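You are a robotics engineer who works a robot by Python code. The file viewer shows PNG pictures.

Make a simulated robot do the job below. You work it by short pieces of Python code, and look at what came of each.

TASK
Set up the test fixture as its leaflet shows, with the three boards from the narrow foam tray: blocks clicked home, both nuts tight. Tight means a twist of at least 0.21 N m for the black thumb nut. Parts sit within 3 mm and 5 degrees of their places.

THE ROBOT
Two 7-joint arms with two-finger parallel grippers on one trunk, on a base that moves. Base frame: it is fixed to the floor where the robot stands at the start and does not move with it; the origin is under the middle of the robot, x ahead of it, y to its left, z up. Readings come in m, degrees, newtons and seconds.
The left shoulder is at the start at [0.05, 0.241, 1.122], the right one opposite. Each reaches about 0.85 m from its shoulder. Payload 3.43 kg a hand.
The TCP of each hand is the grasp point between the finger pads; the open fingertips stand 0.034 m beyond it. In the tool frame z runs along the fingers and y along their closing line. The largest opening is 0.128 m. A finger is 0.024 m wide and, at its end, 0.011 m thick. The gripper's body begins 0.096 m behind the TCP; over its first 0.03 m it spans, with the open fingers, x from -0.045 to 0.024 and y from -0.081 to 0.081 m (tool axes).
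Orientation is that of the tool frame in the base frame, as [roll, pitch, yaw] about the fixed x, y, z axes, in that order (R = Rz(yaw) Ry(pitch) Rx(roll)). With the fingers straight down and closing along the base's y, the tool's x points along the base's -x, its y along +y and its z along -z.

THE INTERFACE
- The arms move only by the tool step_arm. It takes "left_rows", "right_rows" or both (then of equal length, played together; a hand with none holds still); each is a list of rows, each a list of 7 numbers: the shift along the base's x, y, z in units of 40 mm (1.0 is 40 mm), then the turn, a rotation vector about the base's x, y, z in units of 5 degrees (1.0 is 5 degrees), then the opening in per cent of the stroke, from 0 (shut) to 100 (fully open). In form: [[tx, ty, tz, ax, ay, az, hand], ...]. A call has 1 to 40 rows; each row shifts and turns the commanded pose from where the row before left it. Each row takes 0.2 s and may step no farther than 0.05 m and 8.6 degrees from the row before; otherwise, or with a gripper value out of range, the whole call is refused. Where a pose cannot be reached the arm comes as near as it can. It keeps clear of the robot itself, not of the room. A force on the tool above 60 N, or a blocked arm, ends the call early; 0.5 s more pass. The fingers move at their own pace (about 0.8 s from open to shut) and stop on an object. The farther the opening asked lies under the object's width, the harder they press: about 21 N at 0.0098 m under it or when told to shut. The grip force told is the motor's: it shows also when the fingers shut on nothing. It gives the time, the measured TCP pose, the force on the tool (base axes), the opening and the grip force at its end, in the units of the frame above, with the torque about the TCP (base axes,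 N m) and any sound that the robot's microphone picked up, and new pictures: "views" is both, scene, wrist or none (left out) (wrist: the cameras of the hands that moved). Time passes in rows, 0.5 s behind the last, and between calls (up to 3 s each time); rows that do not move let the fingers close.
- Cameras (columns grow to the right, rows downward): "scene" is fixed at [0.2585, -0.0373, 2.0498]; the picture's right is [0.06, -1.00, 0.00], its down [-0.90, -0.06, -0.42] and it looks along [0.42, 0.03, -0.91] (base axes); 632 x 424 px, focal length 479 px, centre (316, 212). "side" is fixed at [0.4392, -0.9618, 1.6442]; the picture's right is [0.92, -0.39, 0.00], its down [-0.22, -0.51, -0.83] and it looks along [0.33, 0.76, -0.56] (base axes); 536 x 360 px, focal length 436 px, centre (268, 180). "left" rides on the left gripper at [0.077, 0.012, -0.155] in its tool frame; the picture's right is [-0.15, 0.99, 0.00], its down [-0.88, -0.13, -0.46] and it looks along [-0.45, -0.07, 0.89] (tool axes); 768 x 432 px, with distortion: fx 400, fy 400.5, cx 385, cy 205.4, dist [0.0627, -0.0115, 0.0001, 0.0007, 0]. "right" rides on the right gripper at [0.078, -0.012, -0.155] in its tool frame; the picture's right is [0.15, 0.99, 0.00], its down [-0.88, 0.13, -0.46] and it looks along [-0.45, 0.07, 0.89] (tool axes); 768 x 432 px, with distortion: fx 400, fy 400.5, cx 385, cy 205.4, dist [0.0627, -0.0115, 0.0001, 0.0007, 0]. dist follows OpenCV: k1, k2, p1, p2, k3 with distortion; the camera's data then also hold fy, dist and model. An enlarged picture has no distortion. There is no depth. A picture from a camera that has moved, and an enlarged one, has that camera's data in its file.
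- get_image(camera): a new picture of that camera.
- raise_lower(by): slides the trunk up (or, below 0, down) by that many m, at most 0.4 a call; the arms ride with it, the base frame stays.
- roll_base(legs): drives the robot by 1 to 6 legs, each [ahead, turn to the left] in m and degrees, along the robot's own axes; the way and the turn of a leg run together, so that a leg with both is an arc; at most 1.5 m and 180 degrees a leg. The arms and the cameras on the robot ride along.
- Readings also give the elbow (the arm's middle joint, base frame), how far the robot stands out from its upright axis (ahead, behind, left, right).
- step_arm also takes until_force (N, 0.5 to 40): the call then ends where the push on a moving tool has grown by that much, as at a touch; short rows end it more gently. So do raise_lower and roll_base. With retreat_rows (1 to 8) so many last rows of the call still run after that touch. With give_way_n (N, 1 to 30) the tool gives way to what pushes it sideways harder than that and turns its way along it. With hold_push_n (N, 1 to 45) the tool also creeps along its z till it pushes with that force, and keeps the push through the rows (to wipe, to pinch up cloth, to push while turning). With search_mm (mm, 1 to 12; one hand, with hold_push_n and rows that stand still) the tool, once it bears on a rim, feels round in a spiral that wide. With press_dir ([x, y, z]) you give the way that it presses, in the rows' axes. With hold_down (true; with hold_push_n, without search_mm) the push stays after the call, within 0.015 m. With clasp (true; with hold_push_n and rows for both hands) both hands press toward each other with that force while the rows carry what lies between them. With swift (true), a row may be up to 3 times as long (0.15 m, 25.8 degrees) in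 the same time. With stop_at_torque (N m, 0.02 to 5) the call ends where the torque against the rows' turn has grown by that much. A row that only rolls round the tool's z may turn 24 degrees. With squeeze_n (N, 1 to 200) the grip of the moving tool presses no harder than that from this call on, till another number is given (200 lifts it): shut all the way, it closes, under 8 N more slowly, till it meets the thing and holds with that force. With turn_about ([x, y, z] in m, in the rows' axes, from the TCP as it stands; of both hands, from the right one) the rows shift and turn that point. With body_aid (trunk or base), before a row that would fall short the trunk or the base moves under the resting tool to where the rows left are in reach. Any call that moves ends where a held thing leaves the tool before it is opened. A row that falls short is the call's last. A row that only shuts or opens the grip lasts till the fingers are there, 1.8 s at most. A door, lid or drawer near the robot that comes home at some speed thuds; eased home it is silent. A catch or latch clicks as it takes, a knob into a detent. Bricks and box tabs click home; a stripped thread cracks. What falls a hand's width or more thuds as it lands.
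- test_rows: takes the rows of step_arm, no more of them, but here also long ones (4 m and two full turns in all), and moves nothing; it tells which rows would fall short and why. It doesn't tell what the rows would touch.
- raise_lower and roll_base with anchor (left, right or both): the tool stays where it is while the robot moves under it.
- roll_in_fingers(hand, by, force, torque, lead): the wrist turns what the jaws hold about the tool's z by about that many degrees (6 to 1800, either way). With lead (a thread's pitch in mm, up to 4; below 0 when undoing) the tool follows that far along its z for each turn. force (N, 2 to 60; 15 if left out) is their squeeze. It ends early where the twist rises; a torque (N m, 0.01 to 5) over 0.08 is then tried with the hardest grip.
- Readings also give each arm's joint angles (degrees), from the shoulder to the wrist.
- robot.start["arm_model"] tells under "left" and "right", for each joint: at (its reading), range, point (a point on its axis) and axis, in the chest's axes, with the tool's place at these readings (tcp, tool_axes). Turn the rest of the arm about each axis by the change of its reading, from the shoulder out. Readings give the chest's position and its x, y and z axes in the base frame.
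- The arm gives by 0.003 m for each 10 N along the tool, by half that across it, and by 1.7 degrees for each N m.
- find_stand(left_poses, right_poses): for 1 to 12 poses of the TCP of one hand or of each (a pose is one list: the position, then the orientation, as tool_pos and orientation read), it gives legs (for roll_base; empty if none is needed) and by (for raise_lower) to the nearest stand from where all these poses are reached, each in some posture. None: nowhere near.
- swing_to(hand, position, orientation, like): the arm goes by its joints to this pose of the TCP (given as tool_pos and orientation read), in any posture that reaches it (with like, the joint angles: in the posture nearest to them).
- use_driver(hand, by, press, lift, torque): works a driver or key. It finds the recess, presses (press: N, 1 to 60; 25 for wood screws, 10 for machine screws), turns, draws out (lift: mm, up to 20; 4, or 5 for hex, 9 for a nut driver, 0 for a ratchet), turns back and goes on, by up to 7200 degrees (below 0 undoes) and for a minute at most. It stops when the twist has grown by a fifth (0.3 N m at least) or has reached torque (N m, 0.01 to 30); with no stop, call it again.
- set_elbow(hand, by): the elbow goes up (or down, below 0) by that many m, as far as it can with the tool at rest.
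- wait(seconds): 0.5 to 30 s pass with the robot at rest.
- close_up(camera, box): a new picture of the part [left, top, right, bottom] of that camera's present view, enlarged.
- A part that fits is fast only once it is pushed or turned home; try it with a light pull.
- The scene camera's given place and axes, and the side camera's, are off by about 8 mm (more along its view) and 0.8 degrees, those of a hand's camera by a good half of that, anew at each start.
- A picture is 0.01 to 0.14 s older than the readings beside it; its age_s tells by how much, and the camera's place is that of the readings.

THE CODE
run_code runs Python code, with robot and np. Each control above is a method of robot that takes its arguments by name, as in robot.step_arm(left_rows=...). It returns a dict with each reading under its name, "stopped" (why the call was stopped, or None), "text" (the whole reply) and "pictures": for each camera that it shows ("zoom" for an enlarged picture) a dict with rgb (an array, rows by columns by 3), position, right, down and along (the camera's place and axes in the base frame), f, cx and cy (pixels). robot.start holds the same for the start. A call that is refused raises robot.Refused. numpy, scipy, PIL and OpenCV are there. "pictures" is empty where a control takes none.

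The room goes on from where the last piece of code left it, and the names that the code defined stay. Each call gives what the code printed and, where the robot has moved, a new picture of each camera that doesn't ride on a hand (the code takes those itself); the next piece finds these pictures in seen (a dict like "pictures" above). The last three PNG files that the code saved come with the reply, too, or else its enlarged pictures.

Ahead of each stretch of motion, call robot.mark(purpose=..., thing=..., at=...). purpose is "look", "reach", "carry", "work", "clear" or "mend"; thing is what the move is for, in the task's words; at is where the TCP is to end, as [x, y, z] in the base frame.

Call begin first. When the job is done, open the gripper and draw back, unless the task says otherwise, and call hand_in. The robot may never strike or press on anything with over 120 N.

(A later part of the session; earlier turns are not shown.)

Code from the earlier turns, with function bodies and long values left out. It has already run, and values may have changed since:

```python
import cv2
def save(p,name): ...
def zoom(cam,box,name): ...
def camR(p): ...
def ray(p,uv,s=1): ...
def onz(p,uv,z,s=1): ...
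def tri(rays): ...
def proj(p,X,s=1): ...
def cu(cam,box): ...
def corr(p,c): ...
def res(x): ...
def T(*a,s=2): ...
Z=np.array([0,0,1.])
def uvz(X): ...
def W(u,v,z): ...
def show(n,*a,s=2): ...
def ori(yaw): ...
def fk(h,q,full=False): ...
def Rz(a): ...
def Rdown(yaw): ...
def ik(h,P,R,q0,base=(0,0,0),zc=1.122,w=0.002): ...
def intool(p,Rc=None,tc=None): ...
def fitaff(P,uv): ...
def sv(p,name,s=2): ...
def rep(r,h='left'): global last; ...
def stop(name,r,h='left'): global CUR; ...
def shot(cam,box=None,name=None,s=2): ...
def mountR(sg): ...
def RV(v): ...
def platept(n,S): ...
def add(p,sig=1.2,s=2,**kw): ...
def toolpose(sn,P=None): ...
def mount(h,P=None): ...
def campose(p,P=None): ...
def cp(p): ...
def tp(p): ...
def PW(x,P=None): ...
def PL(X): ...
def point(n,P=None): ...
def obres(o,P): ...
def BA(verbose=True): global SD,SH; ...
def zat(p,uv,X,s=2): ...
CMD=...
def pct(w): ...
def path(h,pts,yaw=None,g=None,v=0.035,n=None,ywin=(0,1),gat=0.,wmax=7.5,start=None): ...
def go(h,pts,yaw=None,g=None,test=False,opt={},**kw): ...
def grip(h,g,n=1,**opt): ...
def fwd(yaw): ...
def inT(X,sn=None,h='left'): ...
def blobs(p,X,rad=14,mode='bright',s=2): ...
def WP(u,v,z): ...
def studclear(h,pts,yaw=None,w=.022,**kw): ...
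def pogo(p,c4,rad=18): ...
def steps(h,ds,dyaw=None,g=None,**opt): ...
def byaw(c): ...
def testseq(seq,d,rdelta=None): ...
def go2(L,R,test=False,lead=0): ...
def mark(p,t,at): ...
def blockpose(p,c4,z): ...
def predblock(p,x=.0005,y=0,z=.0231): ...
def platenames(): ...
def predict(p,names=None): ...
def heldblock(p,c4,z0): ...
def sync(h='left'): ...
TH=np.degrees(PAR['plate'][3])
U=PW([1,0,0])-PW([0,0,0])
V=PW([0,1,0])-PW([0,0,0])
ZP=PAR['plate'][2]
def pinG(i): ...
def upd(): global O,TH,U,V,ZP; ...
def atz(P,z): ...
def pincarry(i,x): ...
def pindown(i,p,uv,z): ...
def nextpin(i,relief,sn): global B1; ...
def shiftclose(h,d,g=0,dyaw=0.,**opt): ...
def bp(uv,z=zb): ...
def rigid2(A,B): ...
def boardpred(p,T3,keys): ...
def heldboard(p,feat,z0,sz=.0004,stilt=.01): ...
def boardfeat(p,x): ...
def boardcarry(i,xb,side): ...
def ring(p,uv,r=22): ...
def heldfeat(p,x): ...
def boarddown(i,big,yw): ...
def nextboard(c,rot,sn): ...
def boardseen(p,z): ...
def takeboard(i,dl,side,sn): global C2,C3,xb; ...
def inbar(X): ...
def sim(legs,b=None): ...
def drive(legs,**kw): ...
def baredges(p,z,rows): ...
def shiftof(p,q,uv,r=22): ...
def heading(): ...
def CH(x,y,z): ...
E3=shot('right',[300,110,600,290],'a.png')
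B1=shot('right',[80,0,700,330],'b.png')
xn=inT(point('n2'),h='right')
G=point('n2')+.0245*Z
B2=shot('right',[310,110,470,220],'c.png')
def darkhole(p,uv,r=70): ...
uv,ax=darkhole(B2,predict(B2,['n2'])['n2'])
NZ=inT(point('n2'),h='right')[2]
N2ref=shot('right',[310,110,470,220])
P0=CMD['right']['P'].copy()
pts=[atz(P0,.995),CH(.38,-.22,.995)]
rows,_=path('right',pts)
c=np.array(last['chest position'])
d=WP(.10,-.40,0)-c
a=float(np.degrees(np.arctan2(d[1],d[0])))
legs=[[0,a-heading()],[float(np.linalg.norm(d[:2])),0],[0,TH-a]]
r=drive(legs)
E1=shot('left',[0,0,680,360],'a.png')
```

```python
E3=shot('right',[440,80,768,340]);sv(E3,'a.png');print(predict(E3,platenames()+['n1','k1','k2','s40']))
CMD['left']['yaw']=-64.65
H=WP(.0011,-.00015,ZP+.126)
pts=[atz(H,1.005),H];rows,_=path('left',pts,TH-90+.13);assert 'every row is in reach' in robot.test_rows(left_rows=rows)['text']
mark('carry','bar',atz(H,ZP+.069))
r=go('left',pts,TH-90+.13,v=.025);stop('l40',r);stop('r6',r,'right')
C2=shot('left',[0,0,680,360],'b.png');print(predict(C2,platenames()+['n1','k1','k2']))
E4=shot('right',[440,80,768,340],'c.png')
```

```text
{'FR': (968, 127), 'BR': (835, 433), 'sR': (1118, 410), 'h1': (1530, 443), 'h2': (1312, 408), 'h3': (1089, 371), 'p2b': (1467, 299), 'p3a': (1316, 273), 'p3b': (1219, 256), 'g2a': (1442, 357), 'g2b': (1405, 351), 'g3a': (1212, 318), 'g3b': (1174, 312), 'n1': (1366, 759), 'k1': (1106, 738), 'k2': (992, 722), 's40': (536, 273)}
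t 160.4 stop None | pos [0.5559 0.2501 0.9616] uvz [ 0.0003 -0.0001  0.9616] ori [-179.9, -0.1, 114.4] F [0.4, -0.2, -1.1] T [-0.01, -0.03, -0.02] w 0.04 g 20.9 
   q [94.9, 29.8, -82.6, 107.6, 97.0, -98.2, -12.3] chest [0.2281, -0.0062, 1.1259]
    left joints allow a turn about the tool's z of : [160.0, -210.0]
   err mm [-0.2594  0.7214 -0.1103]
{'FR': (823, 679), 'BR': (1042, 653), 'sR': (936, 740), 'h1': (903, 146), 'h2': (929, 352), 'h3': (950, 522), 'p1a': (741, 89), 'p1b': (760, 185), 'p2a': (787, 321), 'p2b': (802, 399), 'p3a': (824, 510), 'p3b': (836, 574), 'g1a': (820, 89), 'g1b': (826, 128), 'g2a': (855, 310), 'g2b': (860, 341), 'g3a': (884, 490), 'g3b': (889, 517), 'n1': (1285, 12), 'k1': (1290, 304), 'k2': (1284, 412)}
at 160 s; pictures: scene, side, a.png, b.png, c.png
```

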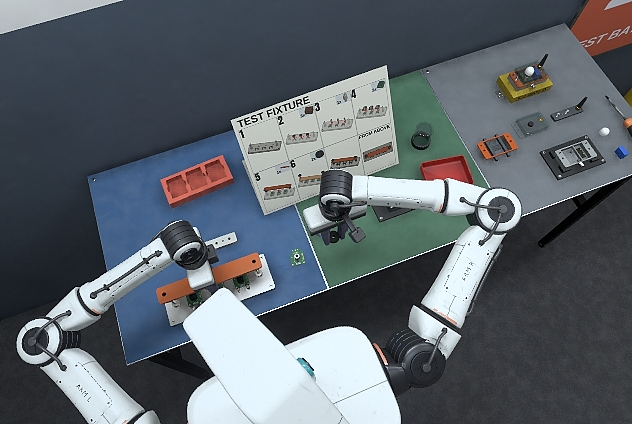

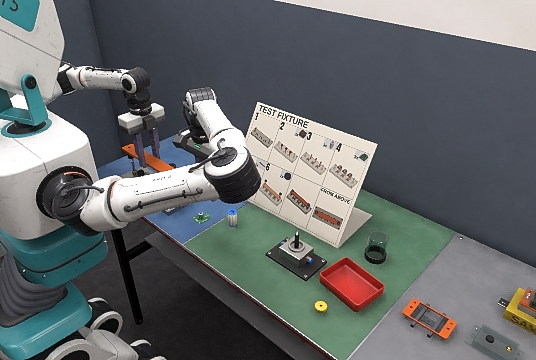

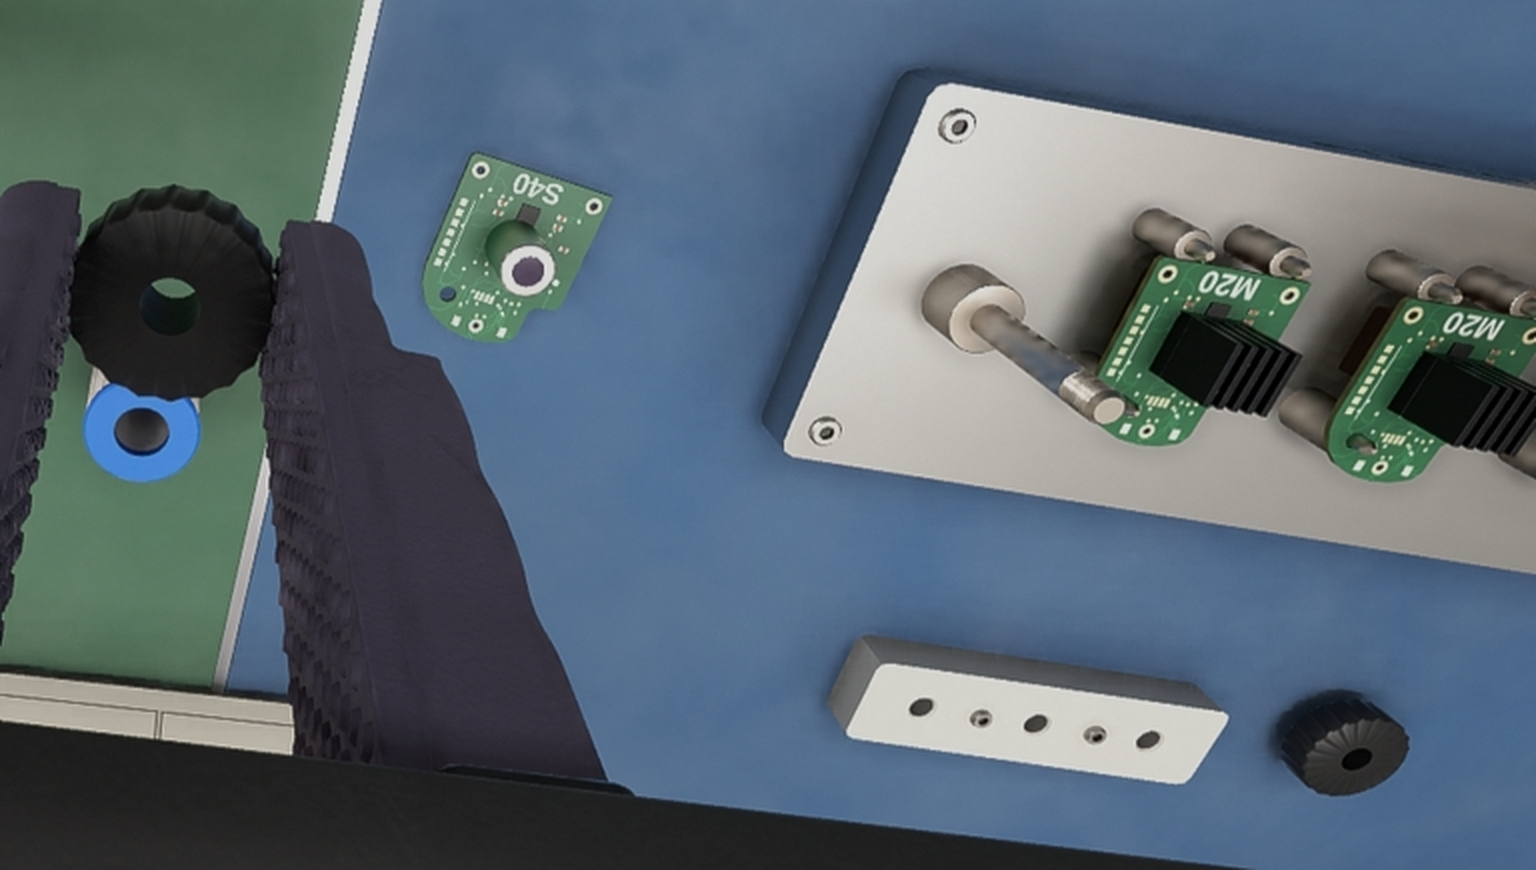

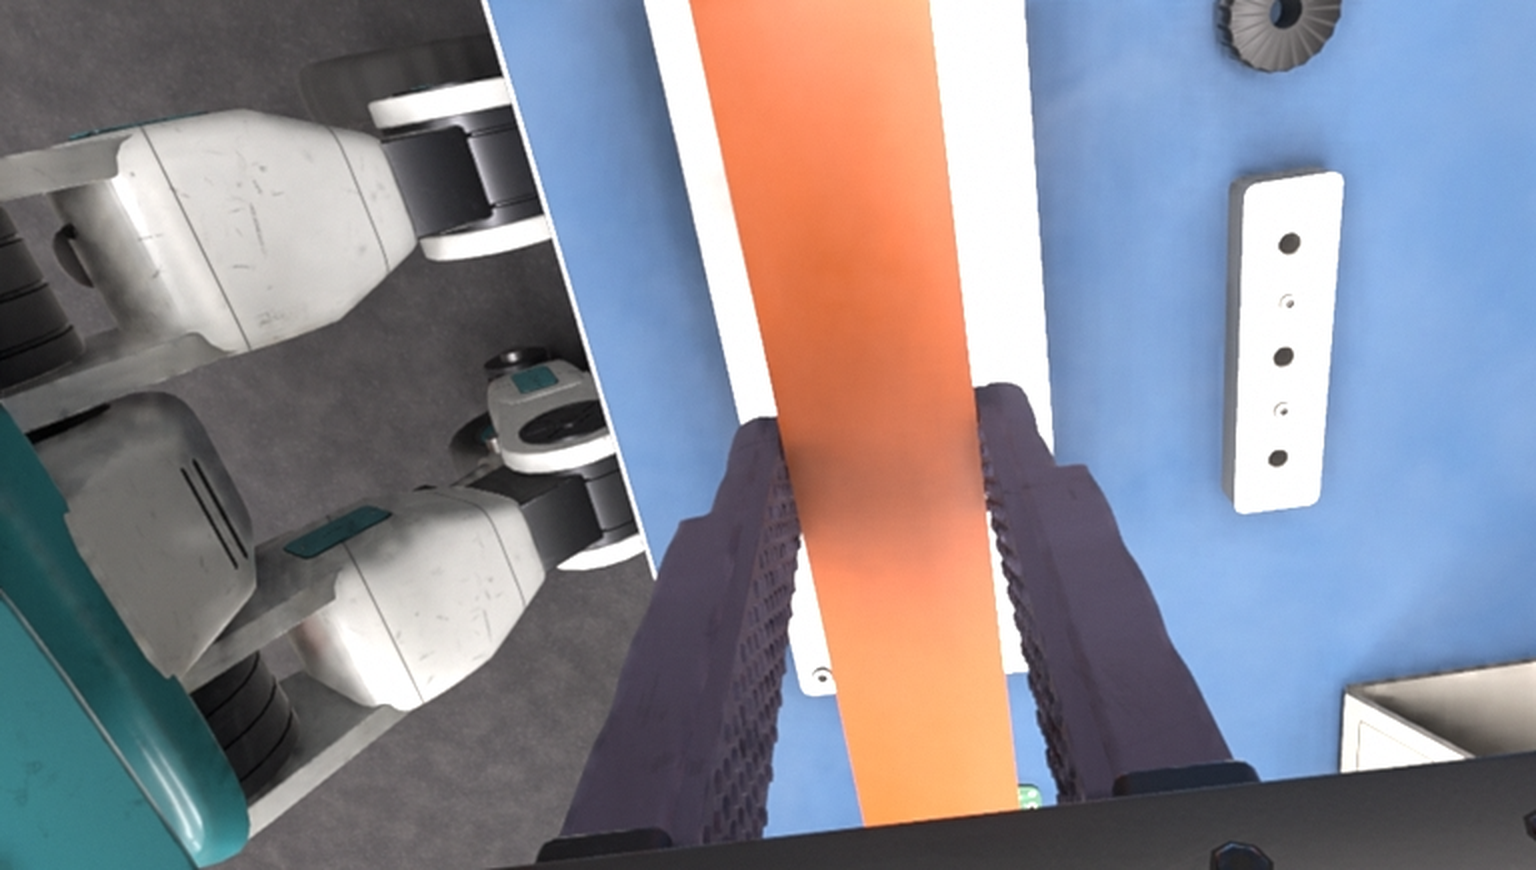

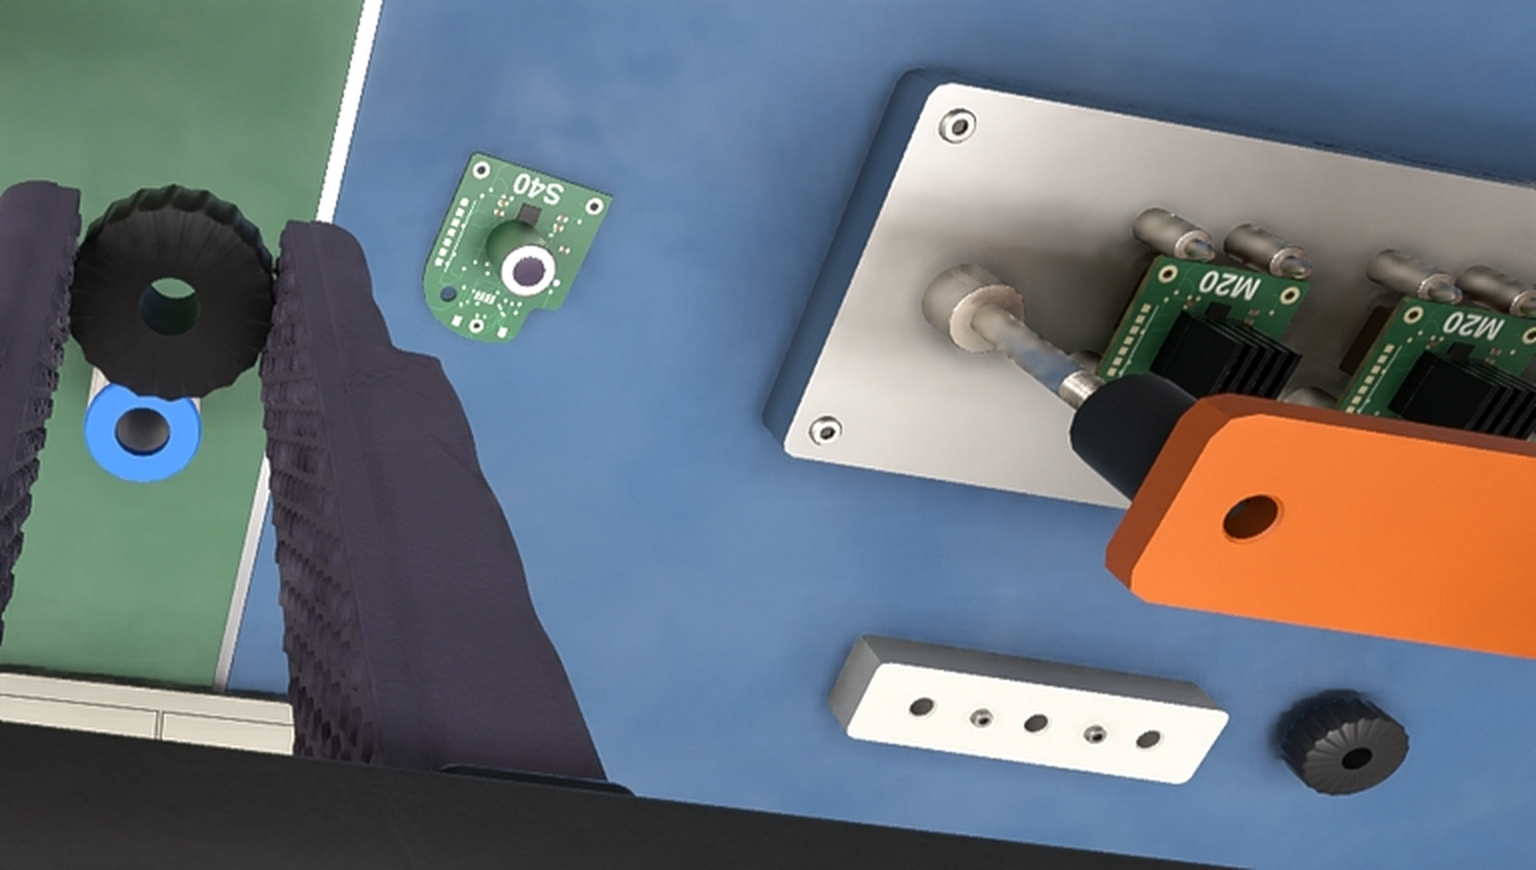

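```python
add(E3,FR=(959,127),BR=(826,432),sR=(1109,409),n1=(1356,758),k1=(1097,736),k2=(983,719),s40=(528,271),filt=(141,431))
add(E4,FR=(960,127),BR=(827,432),sR=(1109.5,409),n1=(1357,758),k1=(1098,735.5),k2=(984,719),s40=(528.5,271),filt=(142,431))
add(C2,FR=(822,678),n1=(1286,11),k1=(1290,303),k2=(1284,411));add(E1,BL=(1076,257),n1=(1294,391),k1=(1292,576),k2=(1287,647))
BA(False);upd()
Sl=shot('scene',[148,278,208,318],'a.png');Sr=shot('scene',[222,247,282,287],'b.png');Dl=shot('side',[112,138,172,178],'c.png')
t,R=toolpose('l40')
for x in(.11313,-.11087):
    X=t+R@[x,.00015+x*.0023,.0195+x*.0029];print(PL(X)*1e3,PL(X+R@[-.0001,0,.037])*1e3,proj(cp(Sl),X,2),proj(cp(Sr),X,2),proj(cp(Dl),X,2),proj(cp(E4),X,2))
print(predict(Sl,['FL','BL','sL']),predict(Sr,['FR','BR','sR']),predict(Dl,['FL','BL','sL']))
```

```text
chi2 545.1 n 736 bad [('scene', None, 'p1a', array([-2.2, -2.8])), ('scene', None, 'A3', array([0.7, 3.4])), ('left', 'l1', 'pin1', array([-0.4,  4. ]))]
[-112.5149   -0.587   105.8174] [-112.4484   -0.6154   68.8173] [[336.8624 348.0273]] [[-1222.1376  1001.2273]] [[308.8634 166.5759]] [[2329.5559  683.298 ]]
[111.483    0.6087 106.2632] [111.5495   0.5803  69.2631] [[2225.334  -345.6841]] [[666.334  307.5159]] [[1060.2821  613.1923]] [[1256.1214  520.7627]]
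{'BL': (370, 297), 'sL': (453, 432)} {'FR': (1032, 813), 'BR': (826, 223), 'sR': (721, 423)} {'FL': (167, 695), 'BL': (539, 524), 'sL': (355, 369)}
at 160 s; pictures: a.png, b.png, c.png
```

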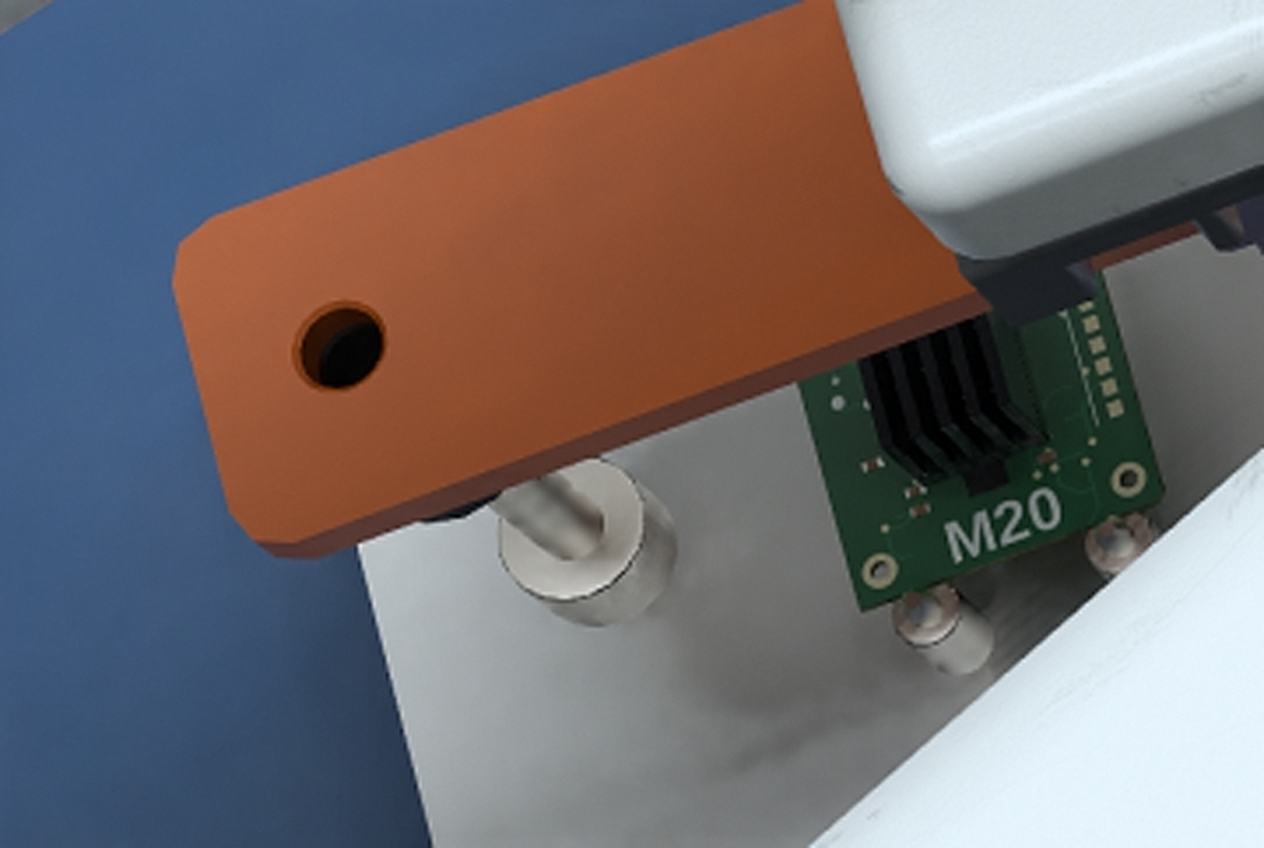

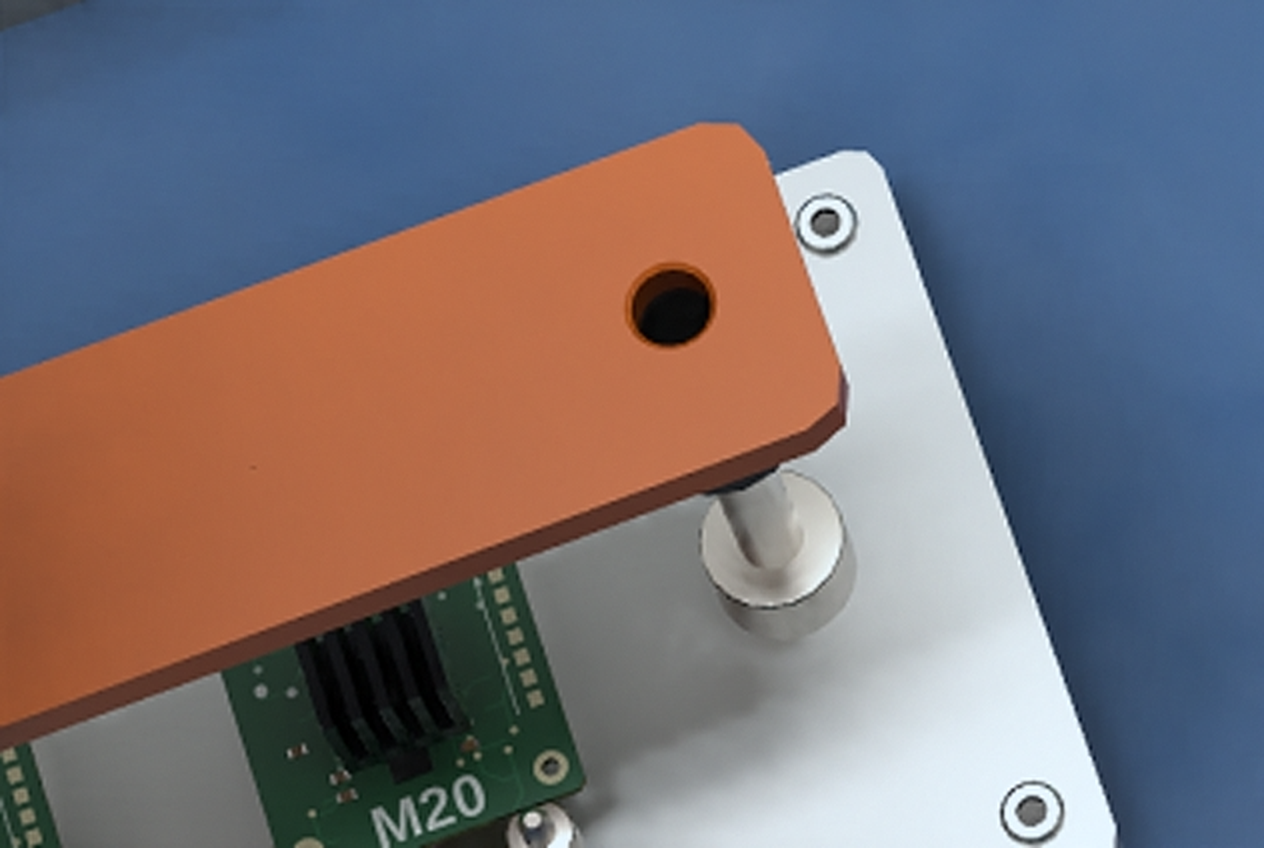

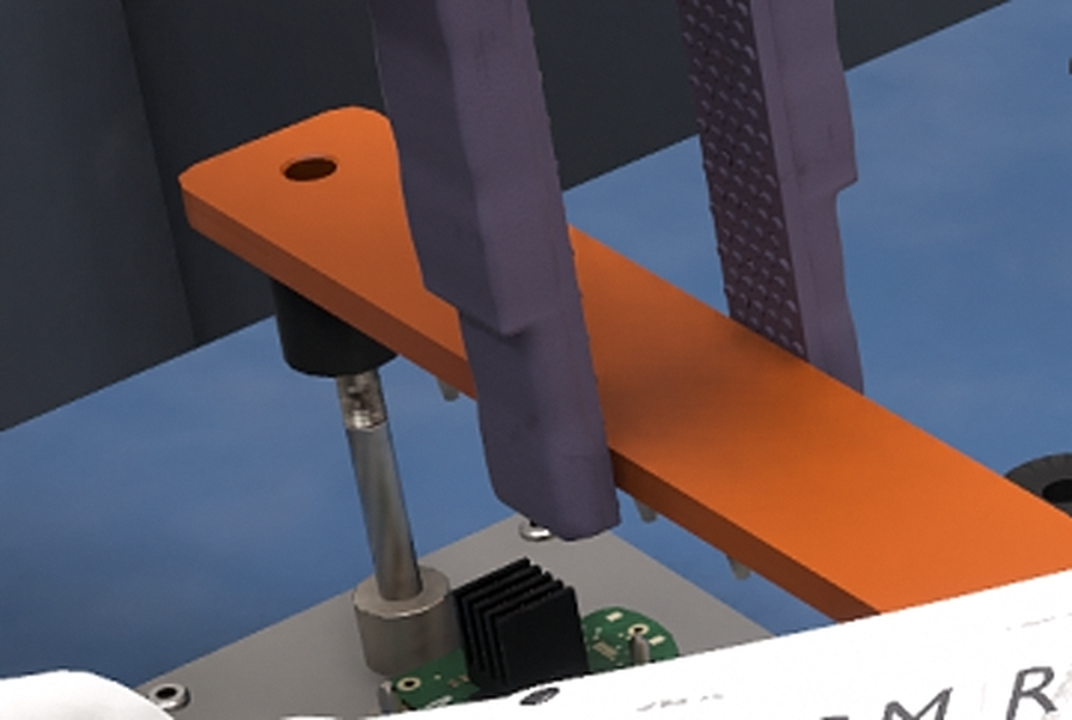

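```python
print(U,V,Z,ZP)
P0=CMD['left']['P'].copy()
mark('carry','orange bar onto the two studs',[P0[0],P0[1],ZP+0.069])
d=0.0002*U-0.00015*V
ds=[d-0.002*Z]+[-0.003*Z]*5
r=steps('left',ds,dyaw=[-0.28],until_force=5)
stop('l41',r,'left')
a=shot('side',[112,138,172,178],'a.png');b=shot('right',[440,80,768,340],'b.png');c=shot('scene',[140,230,290,330],'c.png')
```

```text
[ 0.4068 -0.9135  0.    ] [0.9135 0.4068 0.    ] [0. 0. 1.] 0.8355987946096051
t 162.0 stop None | pos [0.5562 0.2495 0.9434] uvz [ 0.0009 -0.0001  0.9434] ori [-180.0, -0.3, 114.2] F [0.1, 0.7, -1.1] T [0.01, -0.01, 0.06] w 0.04 g 21.2 
   q [93.1, 30.0, -83.6, 108.3, 95.1, -96.9, -12.4] chest [0.2282, -0.0063, 1.1259]
    left joints allow a turn about the tool's z of : [160.0, -180.0]
   err mm [ 0.0963  0.3651 -1.3103]
at 162 s; pictures: scene, side, a.png, b.png, c.png
```

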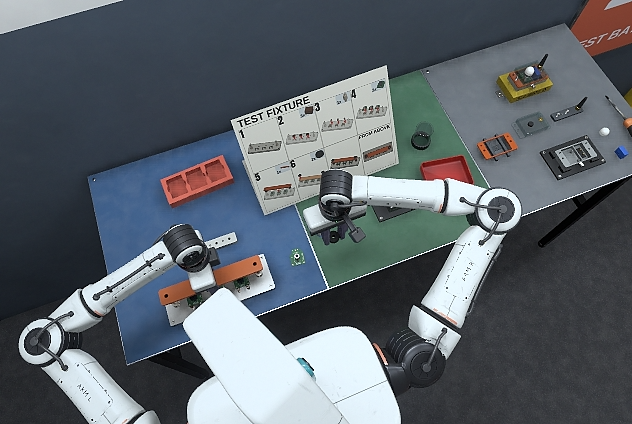

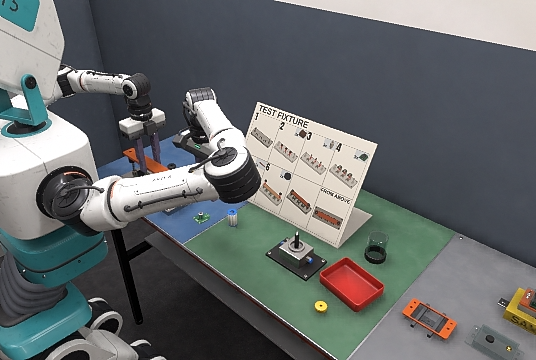

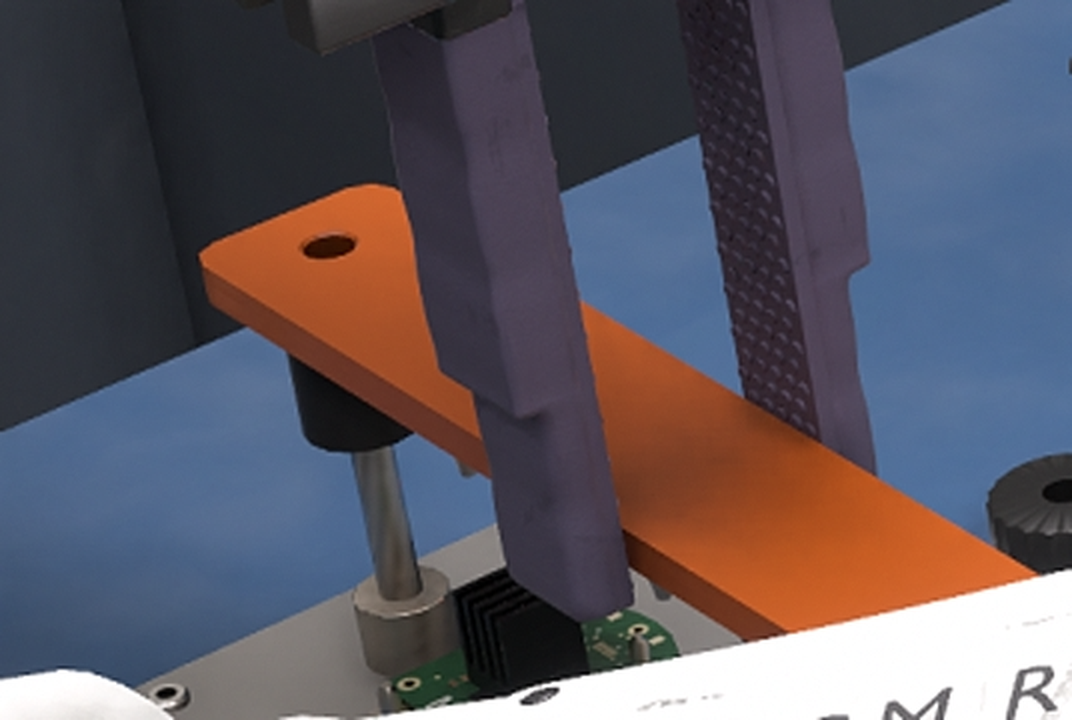

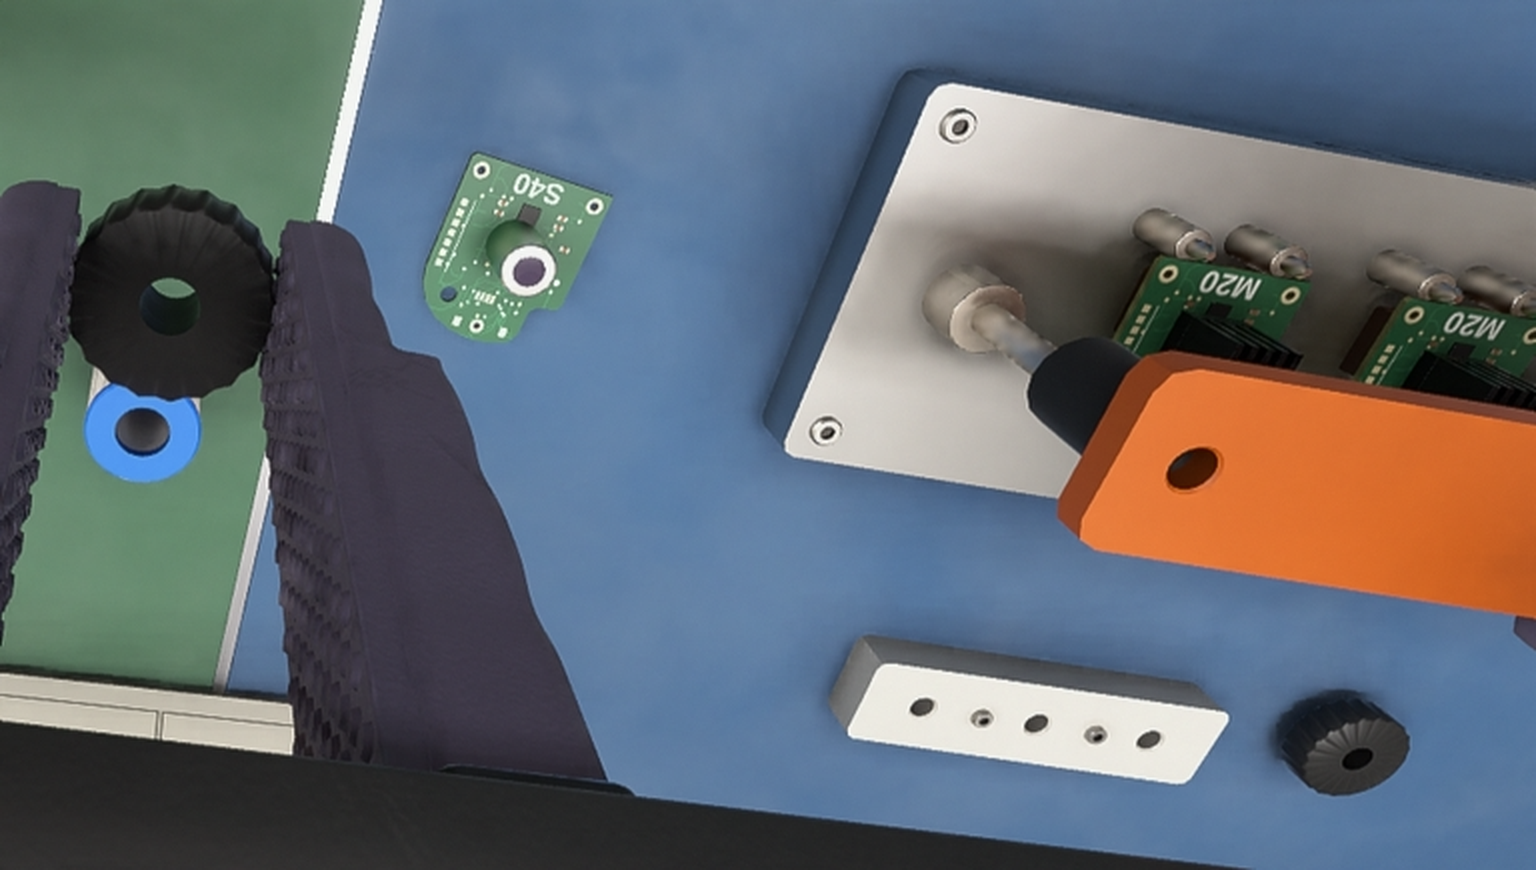

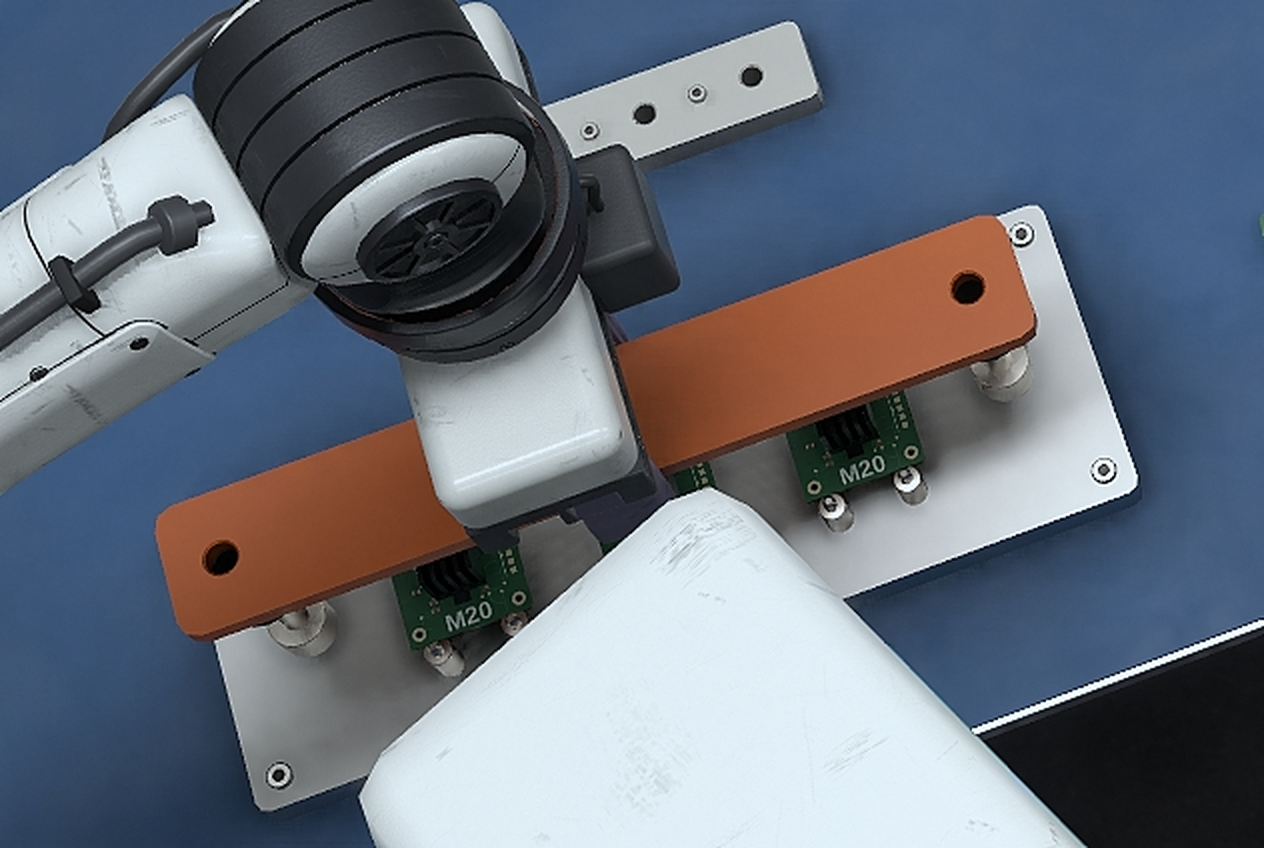

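```python
ds=[-0.005*Z]*6+[-0.003*Z]+[-0.0015*Z]*7
r=steps('left',ds,until_force=7)
stop('l42',r,'left')
print(r['text'][:400])
a=shot('side',[112,138,192,198],'a.png');b=shot('right',[490,90,768,300],'b.png');c=shot('scene',[140,230,290,330],'c.png')
```

```text
t 165.2 stop stopped in row 13 (left hand): the force on the tool changed by as much as was asked; the commanded pose now lies on the row's line, as far along as the tool got | pos [0.5556 0.2495 0.9067] uvz [ 0.0007 -0.0006  0.9067] ori [-179.9, -0.4, 114.0] F [1.1, -0.5, 0.5] T [0.12, 0.05, 0.09] w 0.04 g 20.7 
   q [89.3, 30.2, -86.0, 109.0, 90.5, -94.0, -12.5] chest [0.228, -0.0064, 1.1259]
    left joints allow a turn about the tool's z of : [160.0, -180.0]
    stopped in row 13 (left hand) : the force on the tool changed by as much as was asked; the commanded pose now lies on the row's line, as far along as the tool got
   err mm [-0.5037  0.3651  0.    ]
t: 165.2
left_tool_pos: [0.5556, 0.2495, 0.9067]
left_orientation: [-179.9, -0.4, 114.0]
left_force: [1.1, -0.5, 0.5]
left_ft_torque: [0.12, 0.05, 0.09]
left_width: 0.04
left_grasp_force: 20.7
left_joint angles: [89.3, 30.2, -86.0, 109.0, 90.5, -94.0, -12.5]
left_elbow: [0.3628, 0.4796, 1.1237]
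right_tool_pos: [0.6656, -0.0441, 0.9947]
right_orientation: [179.9, 0.1, -154.8]
right_force: [-0.4, -0
at 165 s; pictures: scene, side, a.png, b.png, c.png
```

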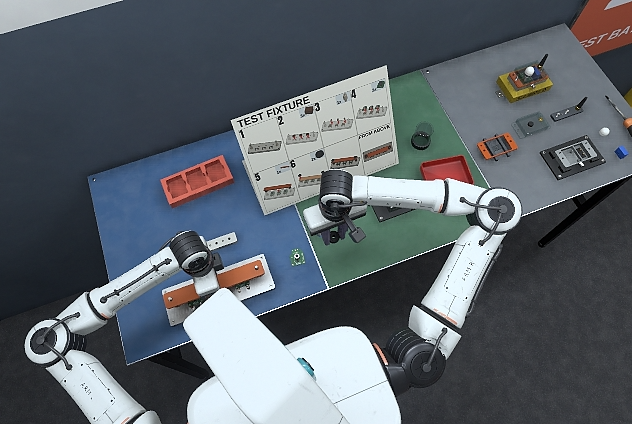

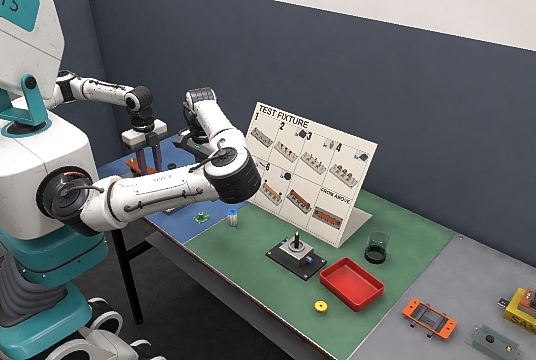

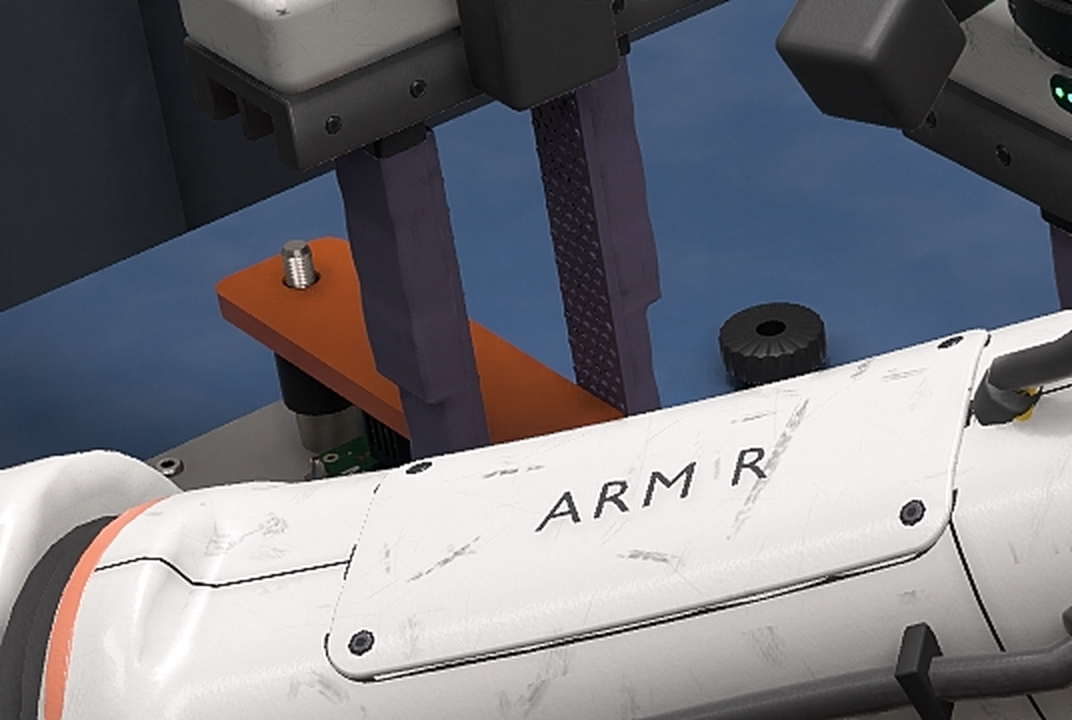

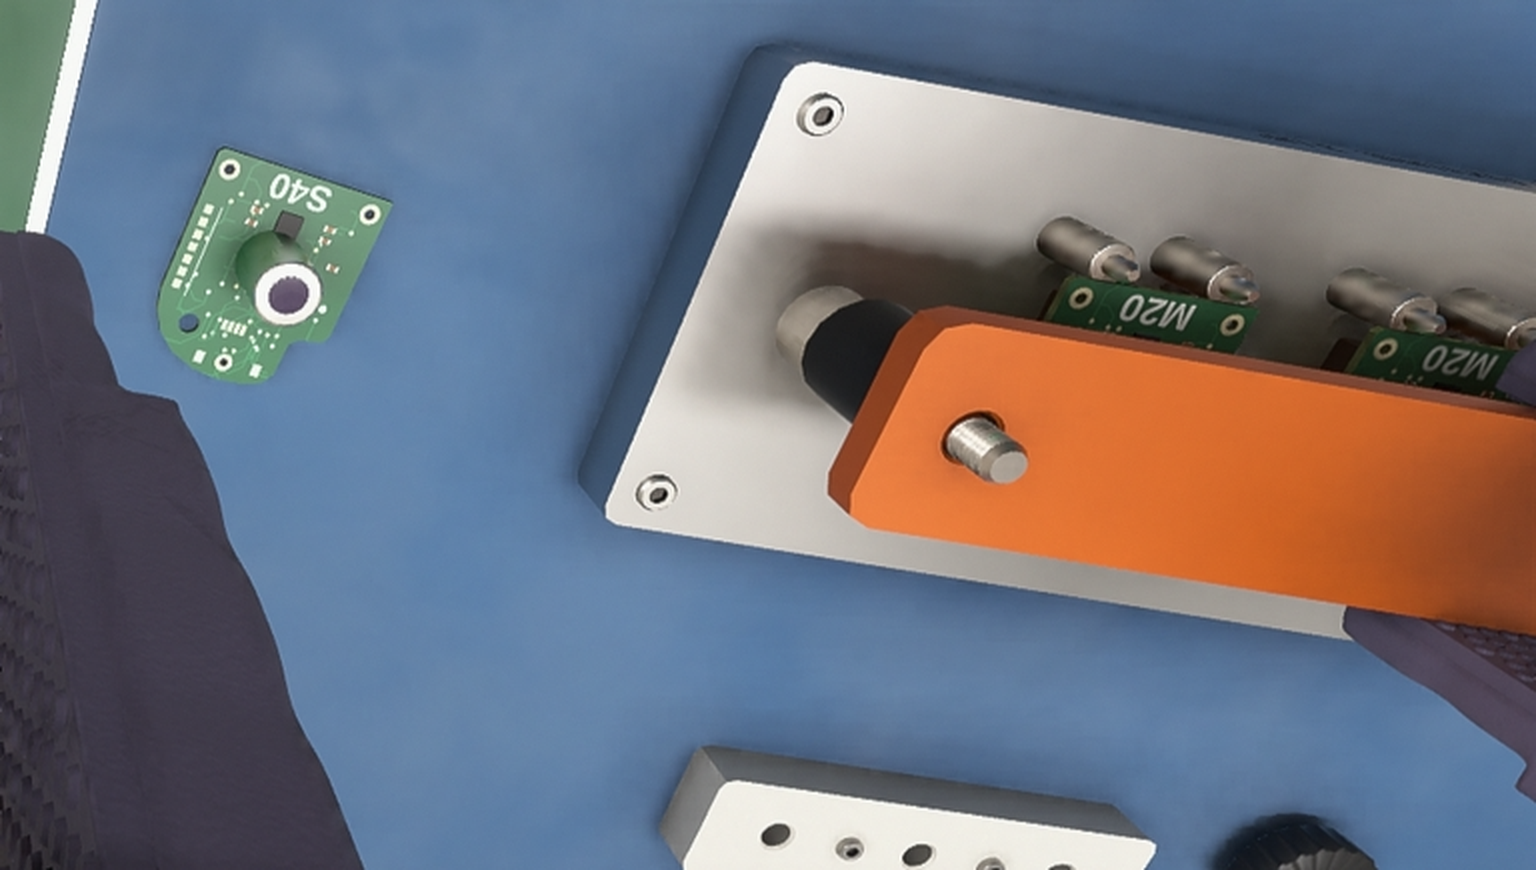

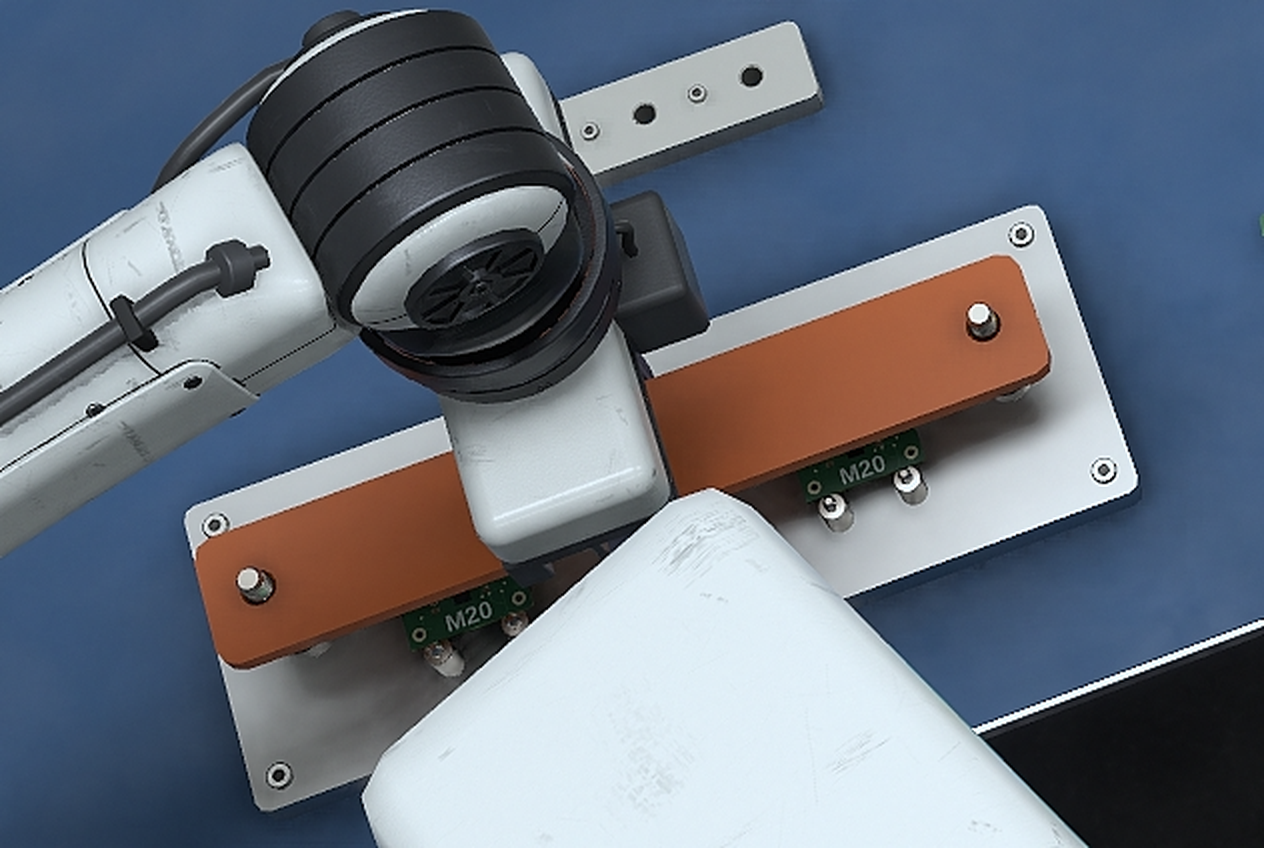

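```python
Ra,Rb,Rc=a,b,c
print(predict(Rb,['sR','FR','BR']));print(predict(Rc,['sL','sR','FL','BL','FR','BR']));print(predict(Ra,['sL','FL','n1']))
print(PL(point('sL')),PL(point('sR')),PL(point('n1')))
N2=shot('right',[310,110,470,220],'a.png')
Q=shot('right',[630,200,710,260],'b.png')
Lq=shot('left',None,'c.png')
```

```text
{'sR': (1007, 464), 'FR': (822, 114), 'BR': (658, 492)}
{'sL': (249, 579), 'sR': (980, 314), 'FL': (280, 775), 'BL': (216, 525), 'FR': (1104, 470), 'BR': (1022, 234)}
{'sL': (295, 247), 'FL': (168, 465), 'n1': (770, 328)}
[-0.112  -0.      0.0626] [0.112  0.     0.0626] [-0.0696  0.1198 -0.0009]
at 165 s; pictures: a.png, b.png, c.png
```

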